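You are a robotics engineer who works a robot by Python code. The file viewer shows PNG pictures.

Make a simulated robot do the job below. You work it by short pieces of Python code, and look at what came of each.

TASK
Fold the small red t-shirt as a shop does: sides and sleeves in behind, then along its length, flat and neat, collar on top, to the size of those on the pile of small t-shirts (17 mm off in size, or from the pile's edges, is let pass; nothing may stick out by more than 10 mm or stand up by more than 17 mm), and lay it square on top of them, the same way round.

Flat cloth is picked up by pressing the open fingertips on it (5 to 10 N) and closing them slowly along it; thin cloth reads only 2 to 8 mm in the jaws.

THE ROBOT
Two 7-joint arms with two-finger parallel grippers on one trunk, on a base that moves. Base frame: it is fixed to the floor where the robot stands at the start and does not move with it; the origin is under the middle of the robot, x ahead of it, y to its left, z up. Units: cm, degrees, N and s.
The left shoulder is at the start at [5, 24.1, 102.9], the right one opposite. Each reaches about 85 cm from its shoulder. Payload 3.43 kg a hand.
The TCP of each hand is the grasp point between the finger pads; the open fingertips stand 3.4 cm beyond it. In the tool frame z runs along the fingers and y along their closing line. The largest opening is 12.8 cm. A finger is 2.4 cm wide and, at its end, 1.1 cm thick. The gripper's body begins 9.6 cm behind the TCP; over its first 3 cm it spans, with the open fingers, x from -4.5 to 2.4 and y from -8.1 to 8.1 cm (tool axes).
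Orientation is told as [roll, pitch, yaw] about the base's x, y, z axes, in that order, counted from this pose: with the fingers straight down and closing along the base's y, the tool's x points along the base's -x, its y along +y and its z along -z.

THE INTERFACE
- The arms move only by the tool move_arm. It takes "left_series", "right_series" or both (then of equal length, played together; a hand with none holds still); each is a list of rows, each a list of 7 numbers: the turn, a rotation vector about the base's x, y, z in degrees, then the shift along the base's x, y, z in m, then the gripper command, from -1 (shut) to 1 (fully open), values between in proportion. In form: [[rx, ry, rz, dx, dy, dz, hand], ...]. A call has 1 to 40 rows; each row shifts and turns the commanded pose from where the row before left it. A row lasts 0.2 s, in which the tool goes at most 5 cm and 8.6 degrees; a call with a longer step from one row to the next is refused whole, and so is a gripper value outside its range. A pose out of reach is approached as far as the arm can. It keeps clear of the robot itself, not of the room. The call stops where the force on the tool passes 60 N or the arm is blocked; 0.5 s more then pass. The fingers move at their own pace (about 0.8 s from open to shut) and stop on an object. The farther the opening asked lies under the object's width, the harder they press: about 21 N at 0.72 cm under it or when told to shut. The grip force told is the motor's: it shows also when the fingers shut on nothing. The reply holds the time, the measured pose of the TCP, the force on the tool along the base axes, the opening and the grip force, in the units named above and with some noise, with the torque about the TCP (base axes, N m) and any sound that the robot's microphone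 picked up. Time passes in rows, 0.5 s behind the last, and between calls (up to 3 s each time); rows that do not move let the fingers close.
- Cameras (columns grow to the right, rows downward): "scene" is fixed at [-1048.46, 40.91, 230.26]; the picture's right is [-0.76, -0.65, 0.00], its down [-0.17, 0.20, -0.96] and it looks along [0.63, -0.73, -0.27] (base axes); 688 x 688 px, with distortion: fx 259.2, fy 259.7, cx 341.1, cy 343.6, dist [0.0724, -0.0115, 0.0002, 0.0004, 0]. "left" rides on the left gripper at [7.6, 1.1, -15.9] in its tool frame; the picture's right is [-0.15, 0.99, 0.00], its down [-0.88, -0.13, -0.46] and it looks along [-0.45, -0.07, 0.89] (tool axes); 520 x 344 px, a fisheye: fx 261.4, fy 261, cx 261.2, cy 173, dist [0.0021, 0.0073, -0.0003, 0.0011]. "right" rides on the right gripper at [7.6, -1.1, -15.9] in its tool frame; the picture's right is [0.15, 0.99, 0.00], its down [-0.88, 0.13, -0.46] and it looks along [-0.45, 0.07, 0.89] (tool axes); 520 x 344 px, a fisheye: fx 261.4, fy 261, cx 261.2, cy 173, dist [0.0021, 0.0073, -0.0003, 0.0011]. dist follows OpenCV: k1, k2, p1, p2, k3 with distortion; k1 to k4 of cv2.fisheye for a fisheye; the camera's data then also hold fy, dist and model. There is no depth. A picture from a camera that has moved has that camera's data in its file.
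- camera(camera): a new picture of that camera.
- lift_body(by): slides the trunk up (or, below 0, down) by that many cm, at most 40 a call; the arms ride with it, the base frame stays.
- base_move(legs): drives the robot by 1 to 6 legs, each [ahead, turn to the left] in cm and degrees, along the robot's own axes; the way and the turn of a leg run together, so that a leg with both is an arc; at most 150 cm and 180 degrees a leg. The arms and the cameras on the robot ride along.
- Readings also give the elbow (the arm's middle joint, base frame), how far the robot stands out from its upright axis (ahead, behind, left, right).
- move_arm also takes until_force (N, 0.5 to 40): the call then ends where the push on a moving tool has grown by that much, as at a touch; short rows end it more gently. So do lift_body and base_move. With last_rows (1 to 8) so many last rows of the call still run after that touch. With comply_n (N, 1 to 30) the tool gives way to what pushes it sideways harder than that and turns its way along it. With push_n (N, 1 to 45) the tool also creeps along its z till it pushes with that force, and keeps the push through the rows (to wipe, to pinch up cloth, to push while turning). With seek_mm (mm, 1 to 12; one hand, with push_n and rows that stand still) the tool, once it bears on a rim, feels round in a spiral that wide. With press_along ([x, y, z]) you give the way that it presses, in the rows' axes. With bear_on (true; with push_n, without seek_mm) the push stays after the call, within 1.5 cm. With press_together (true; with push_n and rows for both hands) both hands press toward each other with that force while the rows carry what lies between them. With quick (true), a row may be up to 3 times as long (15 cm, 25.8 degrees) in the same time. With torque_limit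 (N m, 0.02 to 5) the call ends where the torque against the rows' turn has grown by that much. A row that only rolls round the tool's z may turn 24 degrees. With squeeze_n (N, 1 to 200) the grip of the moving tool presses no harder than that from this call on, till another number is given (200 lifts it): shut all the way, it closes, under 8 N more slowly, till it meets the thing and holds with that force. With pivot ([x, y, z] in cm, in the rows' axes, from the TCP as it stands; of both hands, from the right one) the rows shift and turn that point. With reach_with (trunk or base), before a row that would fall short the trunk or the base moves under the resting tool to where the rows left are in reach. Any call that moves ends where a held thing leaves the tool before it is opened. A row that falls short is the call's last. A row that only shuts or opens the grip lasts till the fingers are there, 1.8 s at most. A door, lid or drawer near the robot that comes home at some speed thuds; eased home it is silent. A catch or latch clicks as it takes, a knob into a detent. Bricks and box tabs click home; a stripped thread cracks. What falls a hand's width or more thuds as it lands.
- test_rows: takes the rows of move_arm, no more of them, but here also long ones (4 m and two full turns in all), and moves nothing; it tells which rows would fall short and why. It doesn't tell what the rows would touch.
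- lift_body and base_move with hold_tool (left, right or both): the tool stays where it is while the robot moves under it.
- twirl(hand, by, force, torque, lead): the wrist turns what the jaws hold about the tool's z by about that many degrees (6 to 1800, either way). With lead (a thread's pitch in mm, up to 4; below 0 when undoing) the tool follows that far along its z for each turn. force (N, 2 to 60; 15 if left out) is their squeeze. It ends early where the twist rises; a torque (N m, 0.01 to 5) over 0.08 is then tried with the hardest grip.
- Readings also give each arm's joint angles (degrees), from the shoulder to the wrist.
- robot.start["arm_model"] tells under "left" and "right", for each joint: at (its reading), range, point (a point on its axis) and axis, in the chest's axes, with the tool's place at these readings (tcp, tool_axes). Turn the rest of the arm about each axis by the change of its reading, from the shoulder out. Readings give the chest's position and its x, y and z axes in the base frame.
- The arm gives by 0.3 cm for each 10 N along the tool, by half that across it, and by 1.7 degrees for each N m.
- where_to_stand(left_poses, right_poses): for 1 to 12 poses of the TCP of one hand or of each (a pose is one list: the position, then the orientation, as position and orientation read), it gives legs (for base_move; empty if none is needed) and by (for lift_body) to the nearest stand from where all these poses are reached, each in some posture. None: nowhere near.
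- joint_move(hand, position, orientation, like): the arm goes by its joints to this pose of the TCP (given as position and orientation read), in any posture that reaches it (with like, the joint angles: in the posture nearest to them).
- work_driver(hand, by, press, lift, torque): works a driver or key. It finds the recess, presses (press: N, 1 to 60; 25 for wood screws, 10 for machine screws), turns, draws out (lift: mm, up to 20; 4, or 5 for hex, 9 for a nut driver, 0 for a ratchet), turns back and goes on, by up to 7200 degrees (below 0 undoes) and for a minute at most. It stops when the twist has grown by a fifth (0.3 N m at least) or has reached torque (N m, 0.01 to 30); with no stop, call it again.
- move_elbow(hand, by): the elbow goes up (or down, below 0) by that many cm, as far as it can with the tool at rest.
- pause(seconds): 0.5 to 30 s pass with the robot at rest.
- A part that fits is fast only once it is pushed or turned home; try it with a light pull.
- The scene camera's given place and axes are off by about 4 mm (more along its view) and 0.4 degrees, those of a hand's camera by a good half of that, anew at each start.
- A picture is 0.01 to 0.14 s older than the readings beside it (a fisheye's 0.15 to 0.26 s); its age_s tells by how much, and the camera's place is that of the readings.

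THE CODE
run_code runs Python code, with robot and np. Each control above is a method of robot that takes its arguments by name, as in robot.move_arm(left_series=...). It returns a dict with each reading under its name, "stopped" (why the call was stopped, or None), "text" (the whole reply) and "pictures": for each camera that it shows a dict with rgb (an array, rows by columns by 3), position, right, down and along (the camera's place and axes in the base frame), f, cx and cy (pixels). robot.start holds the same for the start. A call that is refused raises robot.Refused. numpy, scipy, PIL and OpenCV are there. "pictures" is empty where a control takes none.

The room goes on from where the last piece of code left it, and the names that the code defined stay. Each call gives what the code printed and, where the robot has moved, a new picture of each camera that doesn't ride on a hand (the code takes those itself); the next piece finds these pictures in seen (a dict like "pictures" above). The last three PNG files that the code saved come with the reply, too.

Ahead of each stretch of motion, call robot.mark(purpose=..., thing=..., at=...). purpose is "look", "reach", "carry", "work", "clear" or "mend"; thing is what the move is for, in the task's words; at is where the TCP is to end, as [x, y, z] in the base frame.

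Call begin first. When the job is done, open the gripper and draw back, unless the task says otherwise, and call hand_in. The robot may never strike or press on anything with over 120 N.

Request:
begin()

```text
The code runs in /workdir/runs/start0.
clock: 0.0
left_position: [46.95, 4.1, 108.8]
left_orientation: [0.0, 0.0, 0.1]
left_wrist_force: [0.0, 0.0, 0.0]
left_ft_torque: [0.0, 0.0, 0.0]
left_width: 12.8
left_finger_force: 0.0
left_joint angles: [141.0, 3.2, -121.7, 59.1, -34.4, 98.4, -134.8]
left_elbow: [25.4, 24.1, 126.4]
right_position: [30.85, -31.45, 112.75]
right_orientation: [0.0, -0.1, -0.1]
right_wrist_force: [0.0, 0.0, 0.0]
right_ft_torque: [0.0, 0.0, 0.0]
right_width: 12.8
right_finger_force: 0.2
right_joint angles: [4.2, 139.1, 28.0, 98.5, -34.1, 104.8, -152.3]
right_elbow: [5.0, -43.7, 127.1]
trunk travel left (down, up): [-20.1, 20.0]
robot x, y, heading: [0.02, -0.06, -0.1]
stands out: [52.0, 28.0, 32.0, 51.0]
chest position: [0.0, 0.0, 102.94]
chest axes: [[1.0, 0.0, 0.0], [0.0, 1.0, 0.0], [0.0, 0.0, 1.0]]
at 0 s; pictures: scene
```

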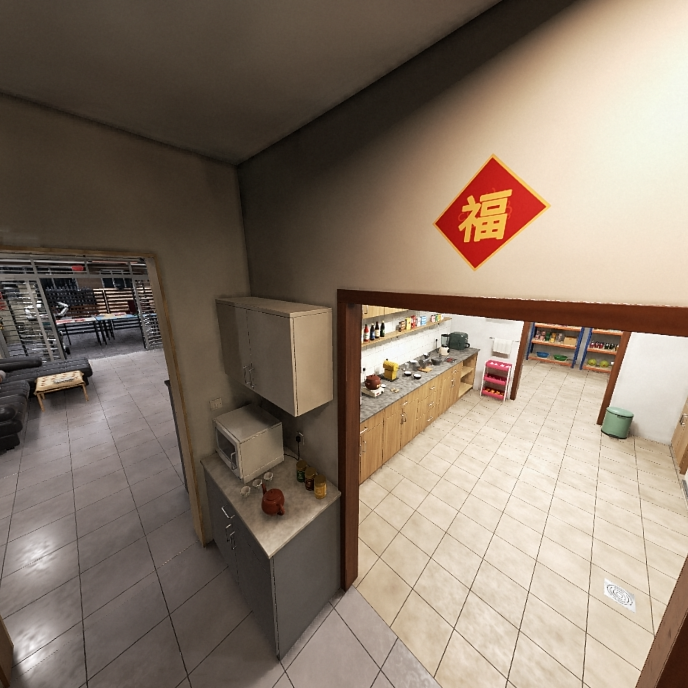

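```python
from PIL import Image
import json
def snap(c, name=None, scale=2):
    r = robot.camera(camera=c)
    p = r['pictures'][c]
    im = Image.fromarray(p['rgb'])
    if name:
        im.resize((im.width*scale, im.height*scale), Image.LANCZOS).save(name+'.png')
    return p
pl = snap('left','l0'); pr = snap('right','r0')
for p in (pl,pr):
    print({k:v for k,v in p.items() if k!='rgb'})
print(robot.start.keys())
print(robot.start['arm_model'])
print(robot.start['text'])
```

```text
{'position': array([ 39.29,   5.18, 124.76]), 'right': array([1.442e-01, 9.895e-01, 2.000e-04]), 'down': array([ 0.8803, -0.1284,  0.4567]), 'along': array([ 0.4519, -0.0657, -0.8896]), 'f': 261.4, 'cx': 261.2, 'cy': 173.0, 'fy': 261.0, 'dist': array([ 0.0021,  0.0073, -0.0003,  0.0011]), 'model': 'fisheye', 'age_s': 0.167}
{'position': array([ 23.17, -32.51, 128.73]), 'right': array([-0.146 ,  0.9893, -0.0013]), 'down': array([0.8796, 0.1303, 0.4575]), 'along': array([ 0.4528,  0.0658, -0.8892]), 'f': 261.4, 'cx': 261.2, 'cy': 173.0, 'fy': 261.0, 'dist': array([ 0.0021,  0.0073, -0.0003,  0.0011]), 'model': 'fisheye', 'age_s': 0.173}
dict_keys(['stopped', 'text', 'clock', 'left_position', 'left_orientation', 'left_wrist_force', 'left_ft_torque', 'left_width', 'left_finger_force', 'left_joint angles', 'left_elbow', 'right_position', 'right_orientation', 'right_wrist_force', 'right_ft_torque', 'right_width', 'right_finger_force', 'right_joint angles', 'right_elbow', 'trunk travel left (down, up)', 'robot x, y, heading', 'stands out', 'chest position', 'chest axes', 'pictures', 'arm_model'])
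{'left': {'at': [140.96, 3.21, -121.65, 59.15, -34.44, 98.39, -134.82], 'range': [[-66.0, 170.0], [-23.0, 147.0], [-147.0, 147.0], [2.0, 144.0], [-164.0, 164.0], [-115.0, 115.0], [-172.0, 172.0]], 'point': [[5.0, 17.68, 0.0], [5.0, 24.12, 0.0], [10.85, 24.63, 7.21], [25.37, 24.15, 23.45], [32.7, 18.39, 26.48], [46.95, 4.09, 29.46], [46.95, 4.09, 23.96]], 'axis': [[0.0, -1.0, 0.0], [-0.7767, 0.0, 0.6299], [-0.6289, -0.0559, -0.7755], [0.6427, 0.5239, -0.559], [-0.6981, 0.701, -0.1457], [0.7085, 0.7057, 0.0006], [-0.0003, -0.0006, 1.0]], 'slides': [False, False, False, False, False, False, False], 'tcp': [46.95, 4.1, 5.86], 'tool_axes': [[-1.0, -0.0013, -0.0003], [-0.0013, 1.0, 0.0006], [0.0003, 0.0006, -1.0]]}, 'right': {'at': [4.24, 139.11, 28.02, 98.5, -34.13, 104.79, -152.34], 'range': [[-66.0, 170.0], [-23.0, 147.0], [-147.0, 147.0], [2.0, 144.0], [-164.0, 164.0], [-115.0, 115.0], [-172.0, 172.0]], 'point': [[5.0, -17.67, 0.0], [5.0, -24.11, 0.0], [4.48, -30.2, 7.01], [4.98, -43.7, 24.11], [13.35, -40.59, 28.18], [30.82, -31.45, 33.41], [30.83, -31.45, 27.91]], 'axis': [[0.0, -1.0, 0.0], [-0.9973, 0.0, -0.0739], [-0.0558, -0.6546, 0.7539], [-0.5112, 0.6673, 0.5416], [0.8565, 0.4481, 0.2564], [-0.4634, 0.8862, -0.0008], [0.0013, -0.0003, -1.0]], 'slides': [False, False, False, False, False, False, False], 'tcp': [30.85, -31.45, 9.81], 'tool_axes': [[-1.0, 0.0009, -0.0013], [0.0009, 1.0, -0.0003], [0.0013, -0.0003, -1.0]]}}
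clock: 0.0
left_position: [46.95, 4.1, 108.8]
left_orientation: [0.0, 0.0, 0.1]
left_wrist_force: [0.0, 0.0, 0.0]
left_ft_torque: [0.0, 0.0, 0.0]
left_width: 12.8
left_finger_force: 0.0
left_joint angles: [141.0, 3.2, -121.7, 59.1, -34.4, 98.4, -134.8]
left_elbow: [25.4, 24.1, 126.4]
right_position: [30.85, -31.45, 112.75]
right_orientation: [0.0, -0.1, -0.1]
right_wrist_force: [0.0, 0.0, 0.0]
right_ft_torque: [0.0, 0.0, 0.0]
right_width: 12.8
right_finger_force: 0.2
right_joint angles: [4.2, 139.1, 28.0, 98.5, -34.1, 104.8, -152.3]
right_elbow: [5.0, -43.7, 127.1]
trunk travel left (down, up): [-20.1, 20.0]
robot x, y, heading: [0.02, -0.06, -0.1]
stands out: [52.0, 28.0, 32.0, 51.0]
chest position: [0.0, 0.0, 102.94]
chest axes: [[1.0, 0.0, 0.0], [0.0, 1.0, 0.0], [0.0, 0.0, 1.0]]
at 0 s; pictures: l0.png, r0.png
```

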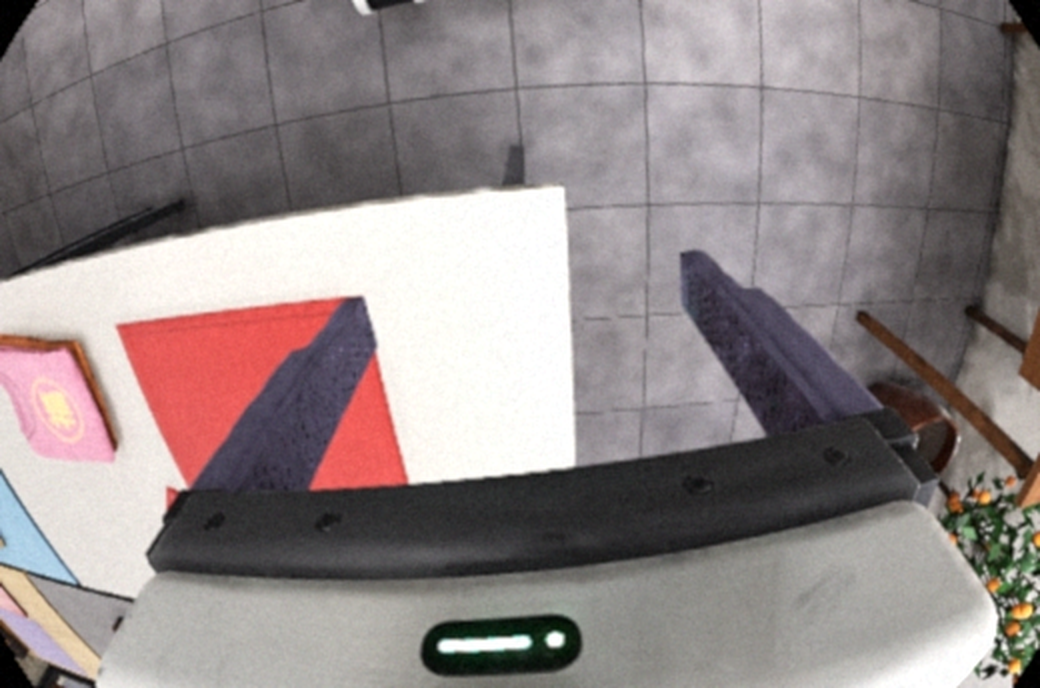

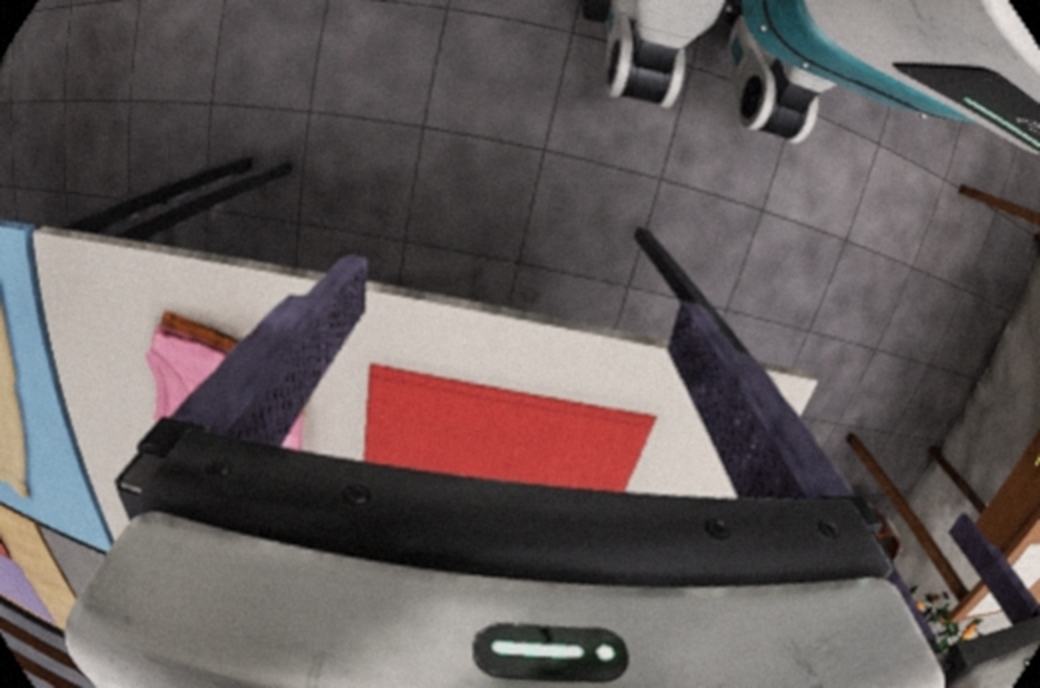

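```python
import cv2
def KD(p):
    return np.array([[p['f'],0,p['cx']],[0,p['fy'],p['cy']],[0,0,1.]]), np.array(p['dist'],float)
def Rm(p): return np.array([p['right'],p['down'],p['along']],float)
def ray(p,u,v):
    x=(u-p['cx'])/p['f']; y=(v-p['cy'])/p['fy']
    td=np.hypot(x,y); k=p['dist']; t=td
    for _ in range(20):
        t=td/(1+k[0]*t**2+k[1]*t**4+k[2]*t**6+k[3]*t**8)
    d=np.array([np.sin(t)*x/max(td,1e-9),np.sin(t)*y/max(td,1e-9),np.cos(t)])
    return Rm(p).T@d
def proj(p,P):
    P=np.asarray(P,float)
    c=(P-p['position'])@Rm(p).T
    r=np.hypot(c[...,0],c[...,1]); t=np.arctan2(r,c[...,2]); k=p['dist']
    td=t*(1+k[0]*t**2+k[1]*t**4+k[2]*t**6+k[3]*t**8)
    r=np.maximum(r,1e-9)
    return np.stack([p['cx']+p['f']*td*c[...,0]/r, p['cy']+p['fy']*td*c[...,1]/r],-1)
def onz(p,u,v,z):
    d=ray(p,u,v); return p['position']+d*(z-p['position'][2])/d[2]
def tri(obs):
    A=np.zeros((3,3)); b=np.zeros(3)
    for p,u,v in obs:
        d=ray(p,u,v); M=np.eye(3)-np.outer(d,d); A+=M; b+=M@p['position']
    X=np.linalg.solve(A,b)
    return X,[np.round(proj(p,X)-[u,v],1) for p,u,v in obs]
def s2(a): return (a+0.5)/2-0.5
print(tri([(pl,s2(564),s2(187)),(pr,s2(817),s2(380))]))
print(tri([(pl,s2(118),s2(325)),(pr,s2(371),s2(364))]))
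from PIL import ImageDraw
def ortho(p,z,x0,x1,y0,y1,s=8,grid=10,name=None):
    # picture: up = +x, left = +y
    xs=x1-(np.arange(int((x1-x0)*s))+0.5)/s; ys=y1-(np.arange(int((y1-y0)*s))+0.5)/s
    X,Y=np.meshgrid(xs,ys,indexing='ij')
    uv=proj(p,np.stack([X,Y,np.full_like(X,z)],-1)).astype(np.float32)
    o=cv2.remap(p['rgb'],uv[...,0],uv[...,1],cv2.INTER_CUBIC)
    if name is None: return o
    im=Image.fromarray(o); d=ImageDraw.Draw(im,'RGBA')
    if grid:
        for x in np.arange(np.ceil(x0/grid)*grid,x1,grid):
            d.line([(0,(x1-x)*s),(im.width,(x1-x)*s)],fill=(0,255,255,90)); d.text((2,(x1-x)*s),f'{x:g}',fill=(0,0,255,255))
        for y in np.arange(np.ceil(y0/grid)*grid,y1,grid):
            d.line([((y1-y)*s,0),((y1-y)*s,im.height)],fill=(0,255,255,90)); d.text(((y1-y)*s+2,2),f'{y:g}',fill=(0,0,255,255))
    im.save(name+'.png'); return o
X,_=tri([(pl,s2(118),s2(325)),(pr,s2(371),s2(364))])
ortho(pl,X[2],20,130,-140,30,s=6,name='ol'); ortho(pr,X[2],20,130,-140,30,s=6,name='or');
```

```text
(array([47.45160617,  7.59577401, 79.53939371]), [array([0. , 0.3]), array([ 0.1, -0.2])])
(array([ 52.44243475, -45.03847606,  79.99164794]), [array([-0.1,  0.5]), array([ 0.3, -0.5])])
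at 0 s; pictures: ol.png, or.png
```

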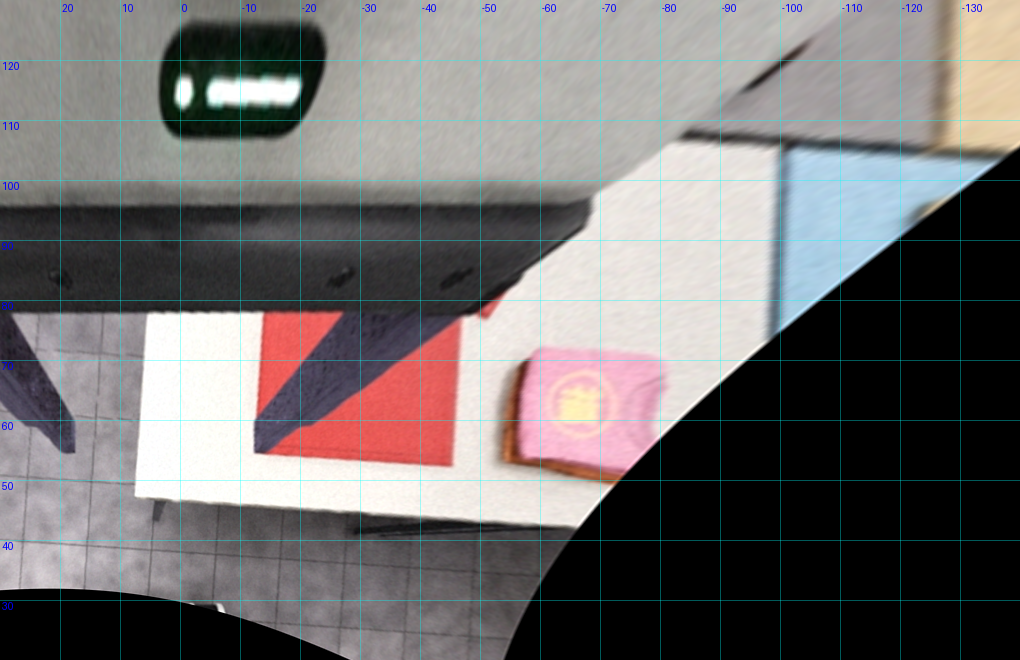

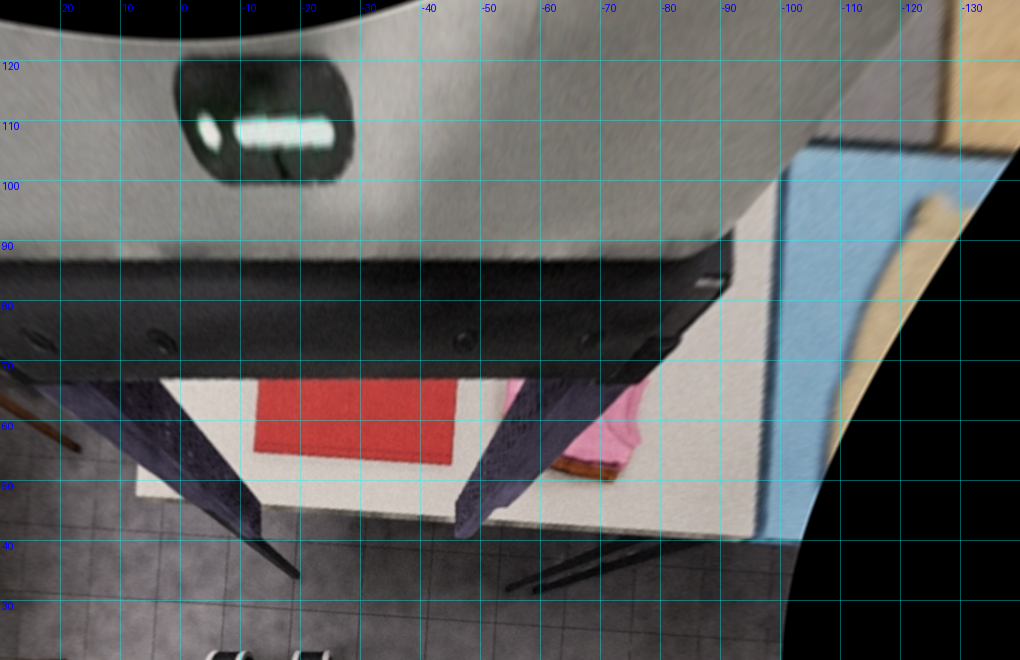

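```python
ortho(pr,0,-40,110,-160,80,s=4,grid=20,name='fr'); ortho(pl,0,-40,110,-160,80,s=4,grid=20,name='fl');
for L,R in [([[88,-12,83,0,0,0],[88,-30,83,0,0,0]],[[55,-12,83,0,0,0],[55,-45,83,0,0,0]]),
            ([[92,-12,83,0,-30,0],[92,-40,83,0,-30,0]],[[92,-45,83,0,-30,0],[55,-45,83,0,0,0]]),
            ([[95,-20,83,0,0,0]],[[95,-45,83,0,0,0]]),
            ([[105,-20,83,0,0,0]],[[105,-45,83,0,0,0]]),
            ([[80,-20,83,0,0,0]],[[80,-45,83,0,0,0]])]:
    r=robot.where_to_stand(left_poses=L,right_poses=R); print(r['text'] if r else r)
```

```text
legs: None
by: None
legs: [[0.0, -51.3], [48.02, 0.0], [0.0, 51.3]]
by: 10.0
legs: None
by: None
legs: None
by: None
legs: [[0.0, -45.0], [42.43, 0.0], [0.0, 45.0]]
by: 10.0
at 0 s; pictures: scene, fr.png, fl.png
```

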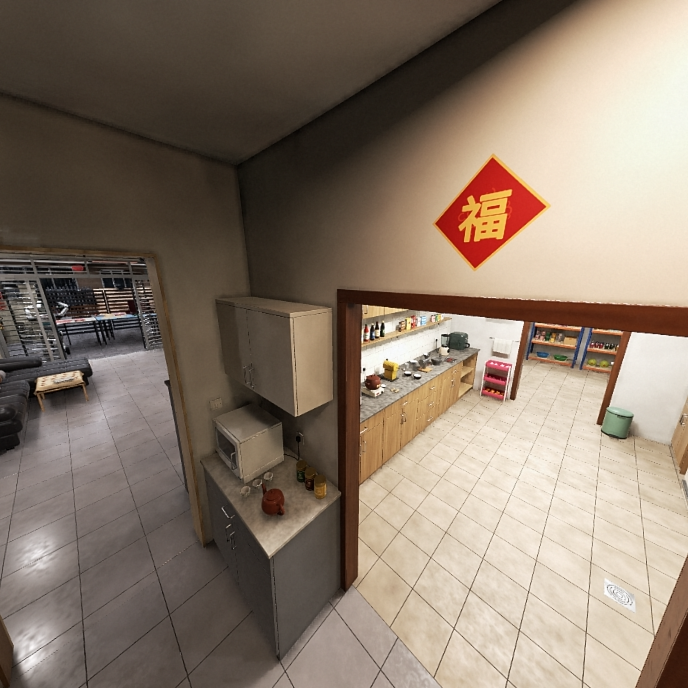

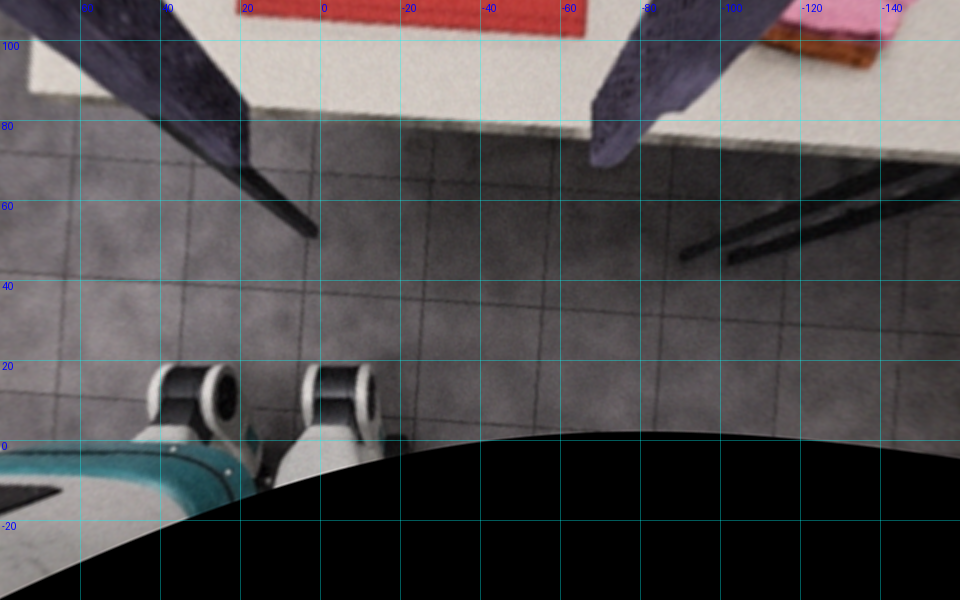

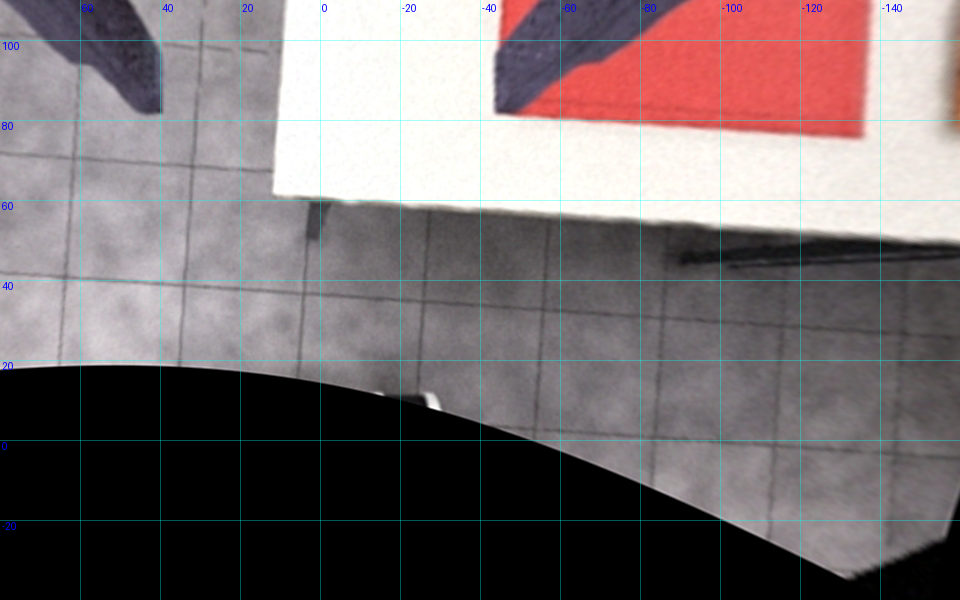

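```python
robot.mark(purpose="reach", thing="small red t-shirt", at=[75,-33,119])
r=robot.lift_body(by=10); print(r['stopped'])
r=robot.base_move(legs=[[0,-75],[18,0],[27.3,71],[3.5,0]])
print(r['text'])
pl1=snap('left','l1'); pr1=snap('right','r1')
```

```text
None
clock: 10.5
left_position: [76.06, -29.83, 118.82]
left_orientation: [0.0, 0.0, -1.4]
left_wrist_force: [-0.2, 0.9, -1.3]
left_ft_torque: [-0.37, -0.04, 0.05]
left_width: 12.8
left_finger_force: 0.0
left_joint angles: [140.8, 3.3, -121.3, 59.1, -34.8, 98.5, -134.6]
left_elbow: [55.1, -9.2, 136.3]
right_position: [59.06, -64.94, 122.78]
right_orientation: [0.0, -0.1, -1.5]
right_wrist_force: [0.2, -0.2, 0.3]
right_ft_torque: [0.06, 0.06, 0.04]
right_width: 12.8
right_finger_force: 0.1
right_joint angles: [4.2, 139.0, 28.2, 98.5, -34.2, 104.9, -152.3]
right_elbow: [33.0, -76.6, 137.0]
trunk travel left (down, up): [-30.1, 10.0]
robot x, y, heading: [29.26, -32.74, -1.5]
stands out: [52.0, 28.0, 32.0, 51.0]
chest position: [29.02, -32.73, 112.95]
chest axes: [[0.9997, -0.0251, 0.0004], [0.0251, 0.9997, 0.0], [-0.0004, 0.0, 1.0]]
at 10 s; pictures: scene, l1.png, r1.png
```

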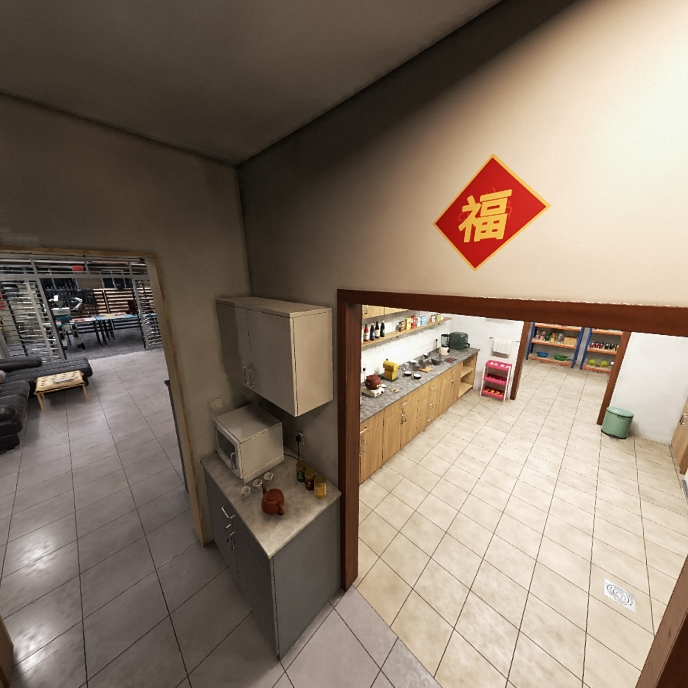

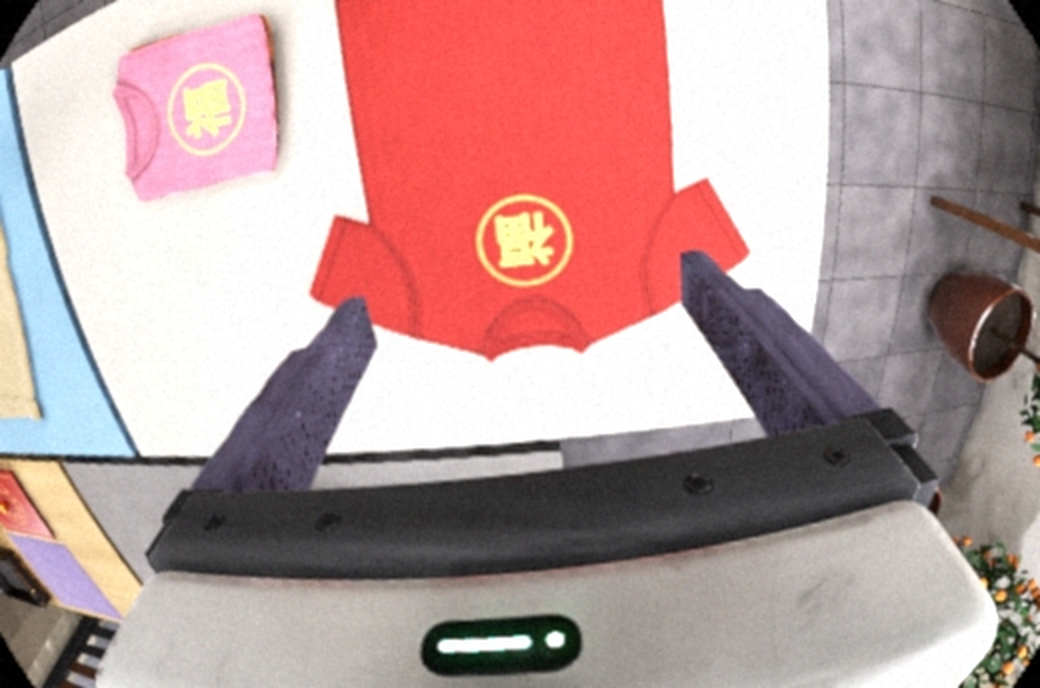

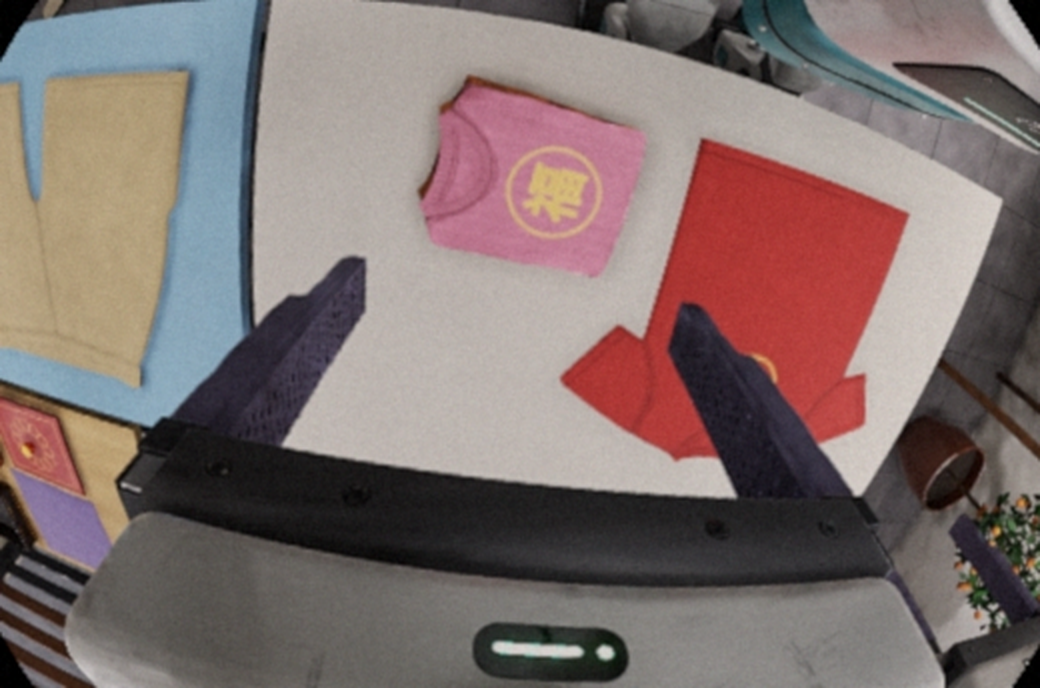

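```python
def avg(c,n=6):
    ps=[snap(c) for _ in range(n)]
    p=dict(ps[-1]); p['rgb']=np.mean([q['rgb'].astype(float) for q in ps],0).round().astype(np.uint8)
    for k in ('position','right','down','along'): p[k]=np.mean([q[k] for q in ps],0)
    return p
pl1=avg('left'); pr1=avg('right')
pairs={'R sleeve low':((335,215),(621,324)),'R sleeve up':((310,294),(560,379)),'neckR':((492,361),(677,461)),'L sleeve low':((708,178),(864,374)),'L sleeve up':((749,253),(865,424)),
'pile emblem':((206,108),(554,192)),'pile c1':((276,168),(598,277)),'pile c2':((265,15),(645,132))}
for k,(a,b) in pairs.items():
    X,e=tri([(pl1,s2(a[0]),s2(a[1])),(pr1,s2(b[0]),s2(b[1]))]); print(k,X.round(2),e)
ortho(pl1,80,40,110,-95,10,s=10,grid=5,name='ol'); ortho(pr1,80,40,110,-95,10,s=10,grid=5,name='or');
```

```text
R sleeve low [ 76.36 -50.63  80.91] [array([-0., -0.]), array([0., 0.])]
R sleeve up [ 84.99 -56.81  80.6 ] [array([-0.2,  0.9]), array([ 0.4, -0.7])]
neckR [ 97.17 -37.2   80.68] [array([-0.1,  0.3]), array([ 0.1, -0.2])]
L sleeve low [ 79.41 -10.28  80.36] [array([-0.3,  0.7]), array([ 0.4, -0.4])]
L sleeve up [88.2  -5.86 80.94] [array([ 0. , -0.3]), array([-0.1,  0.2])]
pile emblem [ 60.76 -61.32  83.56] [array([-0.1,  0.7]), array([ 0.4, -0.6])]
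pile c1 [ 69.68 -54.96  83.28] [array([-0.2,  1. ]), array([ 0.6, -0.9])]
pile c2 [ 53.02 -52.54  82.33] [array([ 0. , -0.1]), array([-0. ,  0.1])]
at 10 s; pictures: ol.png, or.png
```

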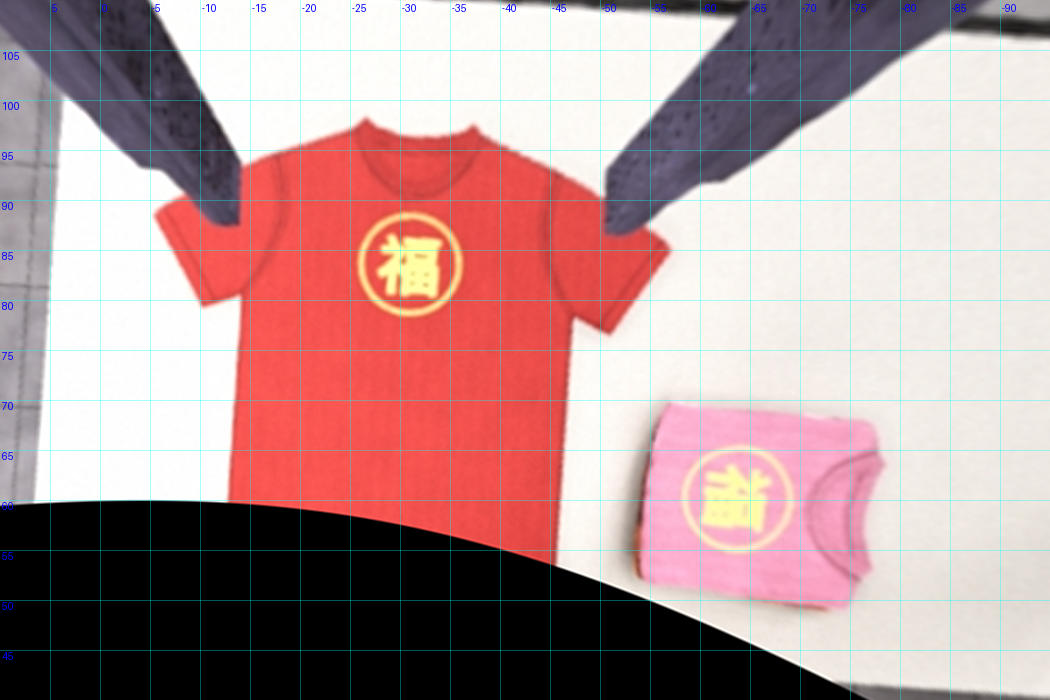

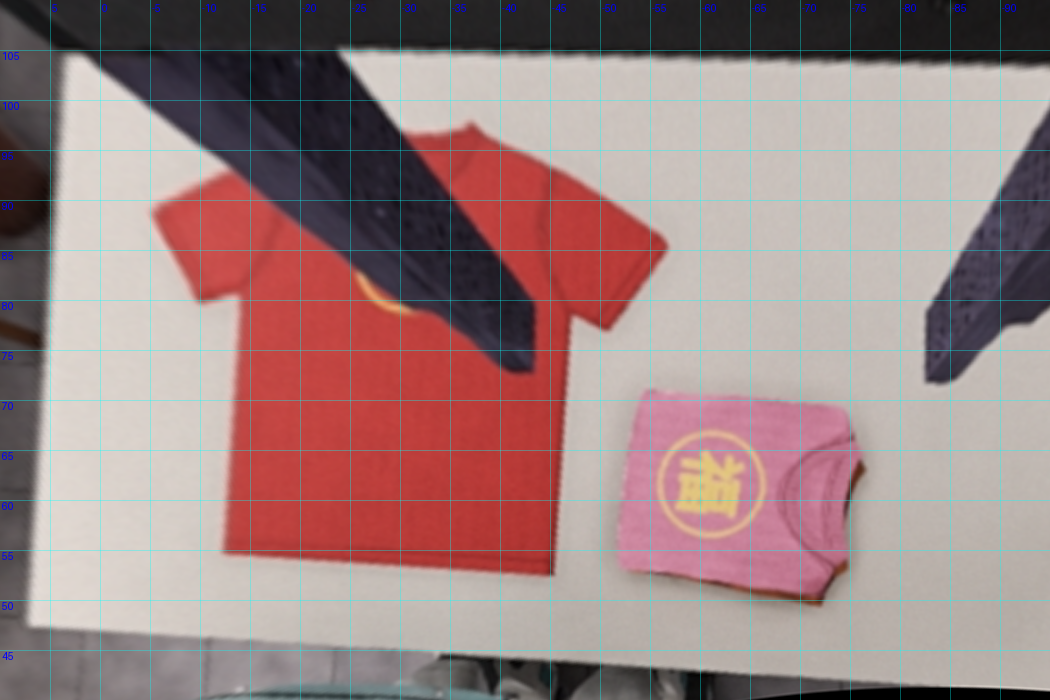

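```python
a=ortho(pl1,83.3,45,75,-82,-48,s=20,grid=5,name='a'); b=ortho(pr1,83.3,45,75,-82,-48,s=20,grid=5,name='b')
im=Image.new('RGB',(1360,600)); im.paste(Image.open('a.png'),(0,0)); im.paste(Image.open('b.png'),(680,0)); im.save('pile.png')
Image.fromarray(pl['rgb'][150:250,0:100]).resize((900,900),Image.LANCZOS).save('z1.png')
Image.fromarray(pl1['rgb'][0:200,140:390]).resize((1250,1000),Image.LANCZOS).save('z2.png')
import os; os.remove('a.png'); os.remove('b.png')
```

```text
at 10 s; pictures: pile.png, z1.png, z2.png
```

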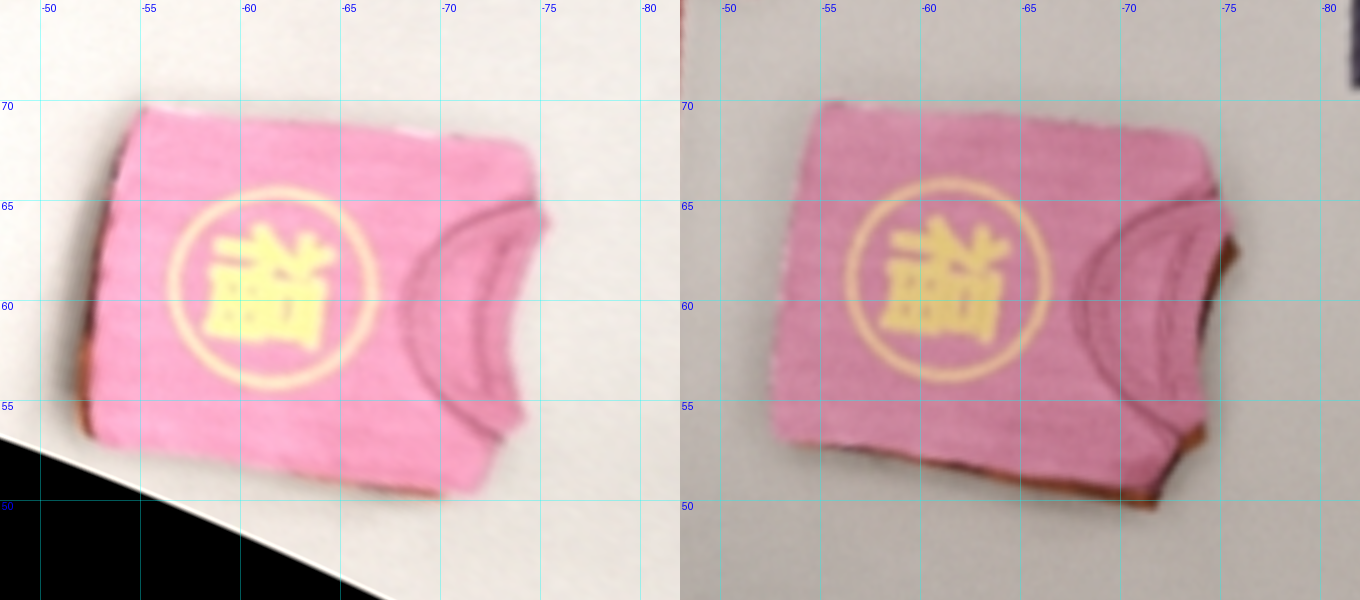

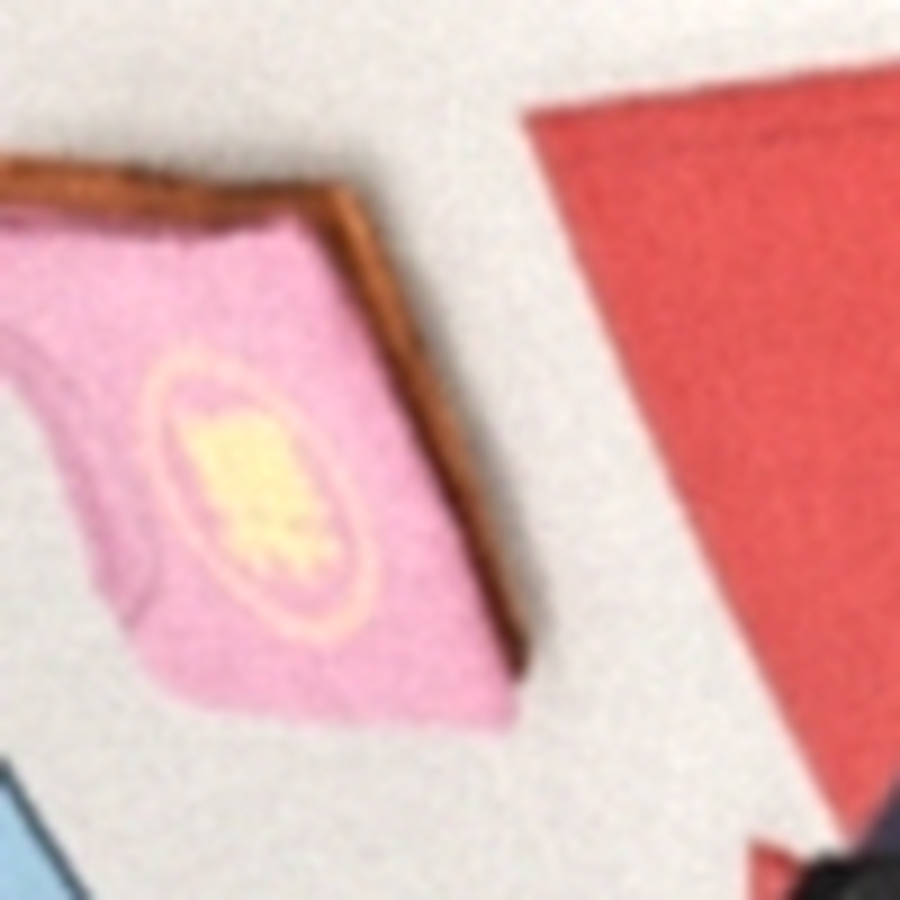

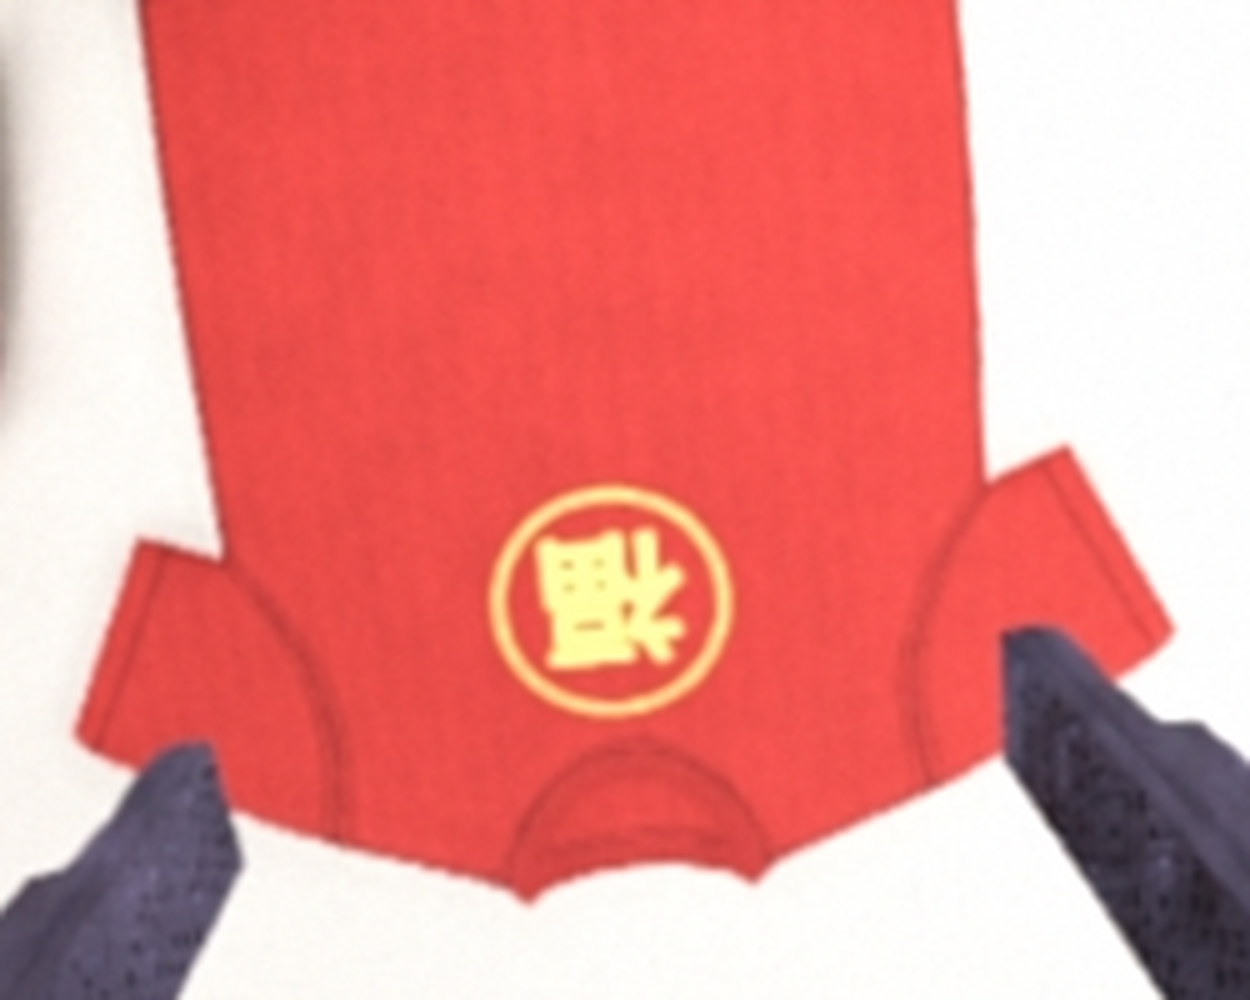

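```python
from scipy.spatial.transform import Rotation as Rot, Slerp
def redmask(o):
    o=o.astype(float); return (o[...,0]-np.maximum(o[...,1],o[...,2]))>55
def rect_frame(p,z):
    s=10; o=ortho(p,z,40,110,-62,10,s=s); m=redmask(o)&(o[...,2]<120)
    n,l,st,_=cv2.connectedComponentsWithStats(m.astype(np.uint8)); m=l==1+np.argmax(st[1:,4])
    L=[];Rr=[]
    for x in np.arange(61,72,1.):
        c=np.where(m[int((110-x)*s)])[0]; L.append((x,10-c.min()/s)); Rr.append((x,10-(c.max()+1)/s))
    L=np.array(L);Rr=np.array(Rr)
    print('left',np.polyfit(L[:,0]-65,L[:,1],1).round(3),'right',np.polyfit(Rr[:,0]-65,Rr[:,1],1).round(3))
    H=[]
    for y in np.arange(-43,-14,2.):
        c=np.where(m[:,int((10-y)*s)])[0]; H.append((y,110-(c.max()+1)/s))
    H=np.array(H); print('hem',np.polyfit(H[:,0]+29,H[:,1],1).round(3))
for p in (pl1,pr1,pl,pr): 
    try: rect_frame(p,80.3)
    except Exception as e: print(e)

R0=np.diag([-1.,1,-1])
def RR(yaw=0,roll=0,pitch=0): return Rot.from_euler('z',yaw,degrees=True)*Rot.from_euler('x',roll,degrees=True)*Rot.from_euler('y',pitch,degrees=True)
ST={}
def upd(r):
    ST.update({k:v for k,v in r.items() if k not in('pictures',)}); return r
upd(r)
def cur(h):
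    R=Rot.from_euler('xyz',ST[h+'_orientation'],degrees=True); P=np.array(ST[h+'_position'],float)
    return P+R.apply([0,0,-3.4]),R          # fingertip point, turn
def tcp(F,R): return np.asarray(F,float)-R.apply([0,0,-3.4])
def gw(w): return float(np.clip(2*w/12.8-1,-1,1))
def torows(start,poses):
    F,R=start; P=tcp(F,R); rows=[]
    for F2,R2,w in poses:
        P2=tcp(F2,R2); rows.append([*map(float,(R2*R.inv()).as_rotvec(degrees=True)),*map(float,(P2-P)/100),gw(w)]); P,R=P2,R2
    return rows
def brief(r):
    print('stopped',r['stopped'],'t',r.get('clock'))
    for h in('left','right'):
        F,R=cur(h); print(h,'tip',F.round(2),'ori',r[h+'_orientation'],'F',r[h+'_wrist_force'],'w',r[h+'_width'],'grip',r[h+'_finger_force'],'j',r[h+'_joint angles'],'el',r[h+'_elbow'])
psi=-3.8; O=np.array([53.5,-28.9]); ZT=80.3
def S(s,t,h=0):
    c,n=np.cos(np.radians(psi)),np.sin(np.radians(psi)); return np.array([O[0]+c*s-n*t,O[1]+n*s+c*t,ZT+h])
for pn in (0,10):
  for roll in (30,45):
    seq=[(9.1,4,0),(9.1,0,0),(6.6,0,0),(-8,16,0),(0,7,-roll),(8,1,-roll),(12,5,-roll)]
    L=torows(cur('left'),[(S(39.5,t,h),RR(psi,ro,-22),5) for t,h,ro in seq])
    Rr=torows(cur('right'),[(S(2.2,t,h),RR(psi,ro,pn),5) for t,h,ro in seq])
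    print(pn,roll,robot.test_rows(left_series=L,right_series=Rr)['text'])
```

```text
left [ -0.079 -13.303] right [ -0.067 -46.196]
hem [ 0.192 57.4  ]
left [ -0.069 -13.44 ] right [ -0.061 -46.339]
hem [ 0.068 53.46 ]
left [ -1.355 -30.054] right [ -0.063 -45.555]
hem [ 0.068 53.26 ]
zero-size array to reduction operation minimum which has no identity
0 30 right hand would fall short: row 1, 2, 3, 4, 5, 6, 7 (row 1: joint 2 at its end (1 is at the shoulder); short by 29.1 cm and 1.0 degrees; no clear posture reaches the last pose from here; with reach_with the robot looks for a place from which the rows are in reach)
0 45 right hand would fall short: row 1, 2, 3, 4, 5, 6, 7 (row 1: joint 2 at its end (1 is at the shoulder); short by 29.1 cm and 1.0 degrees; no clear posture reaches the last pose from here; with reach_with the robot looks for a place from which the rows are in reach)
10 30 right hand would fall short: row 1, 2, 3, 4, 5, 6, 7 (row 1: joint 2 at its end (1 is at the shoulder); short by 29.2 cm and 5.0 degrees; no clear posture reaches the last pose from here; with reach_with the robot looks for a place from which the rows are in reach)
10 45 right hand would fall short: row 1, 2, 3, 4, 5, 6, 7 (row 1: joint 2 at its end (1 is at the shoulder); short by 29.2 cm and 5.0 degrees; no clear posture reaches the last pose from here; with reach_with the robot looks for a place from which the rows are in reach)
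at 10 s; pictures: scene
```

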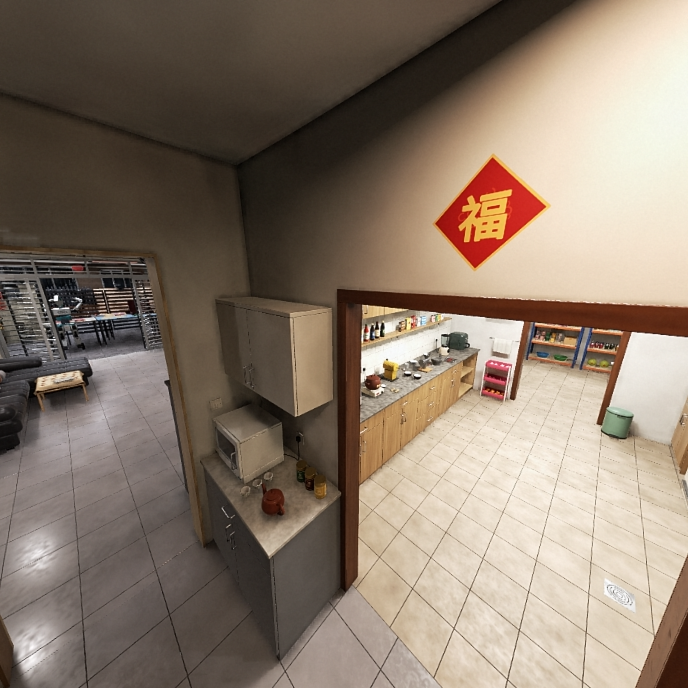

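```python
from scipy.optimize import least_squares
AM=robot.start['arm_model']
def chest_now(): return np.array(ST['chest position'],float), np.array(ST['chest axes'],float).T
def fk(h,q,ch=None,full=False):
    m=AM[h]; R=np.eye(3); t=np.zeros(3); pts=[]
    for i in range(7):
        p=np.array(m['point'][i]); a=np.array(m['axis'][i]); a=a/np.linalg.norm(a)
        pts.append(R@p+t)
        th=np.radians(q[i]-m['at'][i]); K=np.array([[0,-a[2],a[1]],[a[2],0,-a[0]],[-a[1],a[0],0]])
        Ri=np.eye(3)+np.sin(th)*K+(1-np.cos(th))*K@K
        t=t+R@(p-Ri@p); R=R@Ri
    P=R@np.array(m['tcp'])+t; T=R@np.array(m['tool_axes']).T
    c,C=ch if ch is not None else chest_now()
    if full: return c+C@P, C@T, np.array([c+C@p for p in pts])
    return c+C@P, C@T
for h in('left','right'):
    P,T,pts=fk(h,ST[h+'_joint angles'],full=True); print(P.round(2),ST[h+'_position'],pts[3].round(1),ST[h+'_elbow'])
def swivel_sols(h,F,R,ch=None,n=24):
    # all postures, by elbow angle round the shoulder-wrist line
    m=AM[h]; rg=np.array(m['range']); Pt=tcp(F,R); Tt=R.as_matrix()@R0
    out=[]; rng=np.random.default_rng(0)
    def res(q):
        P,T=fk(h,q,ch); return np.r_[P-Pt, 30*Rot.from_matrix(T@Tt.T).as_rotvec()]
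    for k in range(n):
        q0=rng.uniform(rg[:,0],rg[:,1])
        s=least_squares(res,q0,bounds=(rg[:,0],rg[:,1]),max_nfev=60)
        if s.cost<1e-3:
            out.append((s.x,fk(h,s.x,ch,True)[2][3]))
    return sorted(out,key=lambda a:a[1][2])
np.set_printoptions(suppress=True,linewidth=160)
for q,e in swivel_sols('right',S(2.2,9.1,0),RR(psi,0,0)): print(q.round(0),e.round(0))
print()
for q,e in swivel_sols('left',S(39.5,9.1,0),RR(psi,0,-22)): print(q.round(0),e.round(0))
```

```text
[ 76.09 -29.8  118.85] [76.06, -29.83, 118.82] [ 55.   -9.2 136.4] [55.1, -9.2, 136.3]
[ 59.05 -64.94 122.79] [59.06, -64.94, 122.78] [ 32.9 -76.6 137. ] [33.0, -76.6, 137.0]
[  54.  -15.  -75.   96.   54. -115.  100.] [ 58. -48.  96.]
[  54.  -15.  -75.   96.   54. -114.  100.] [ 58. -48.  96.]
[  72.  -12.  -88.   96. -107.   98.  -71.] [ 62. -49. 104.]
[  79.  -12.  -93.   96. -100.   91.  -70.] [ 63. -49. 107.]
[ 112.  -20. -115.   96.  111.  -57.  107.] [ 60. -45. 123.]

[ 50.   5. -31.  74.  19. -95.  26.] [59. -8. 94.]
[ 52.   9. -37.  74.  24. -94.  30.] [60. -6. 95.]
[ 55.  12. -43.  74.  31. -92.  34.] [61. -4. 97.]
[ 62.  18. -57.  74.  42. -86.  41.] [ 62.  -2. 100.]
[  91.   22. -106.   74. -103.   62. -124.] [ 64.   0. 113.]
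[ 100.   18. -121.   74.   87.  -53.   58.] [ 65.  -1. 117.]
[ 109.   10. -141.   74.  106.  -40.   56.] [ 64.  -5. 122.]
at 10 s; pictures: none, as the robot has not moved
```

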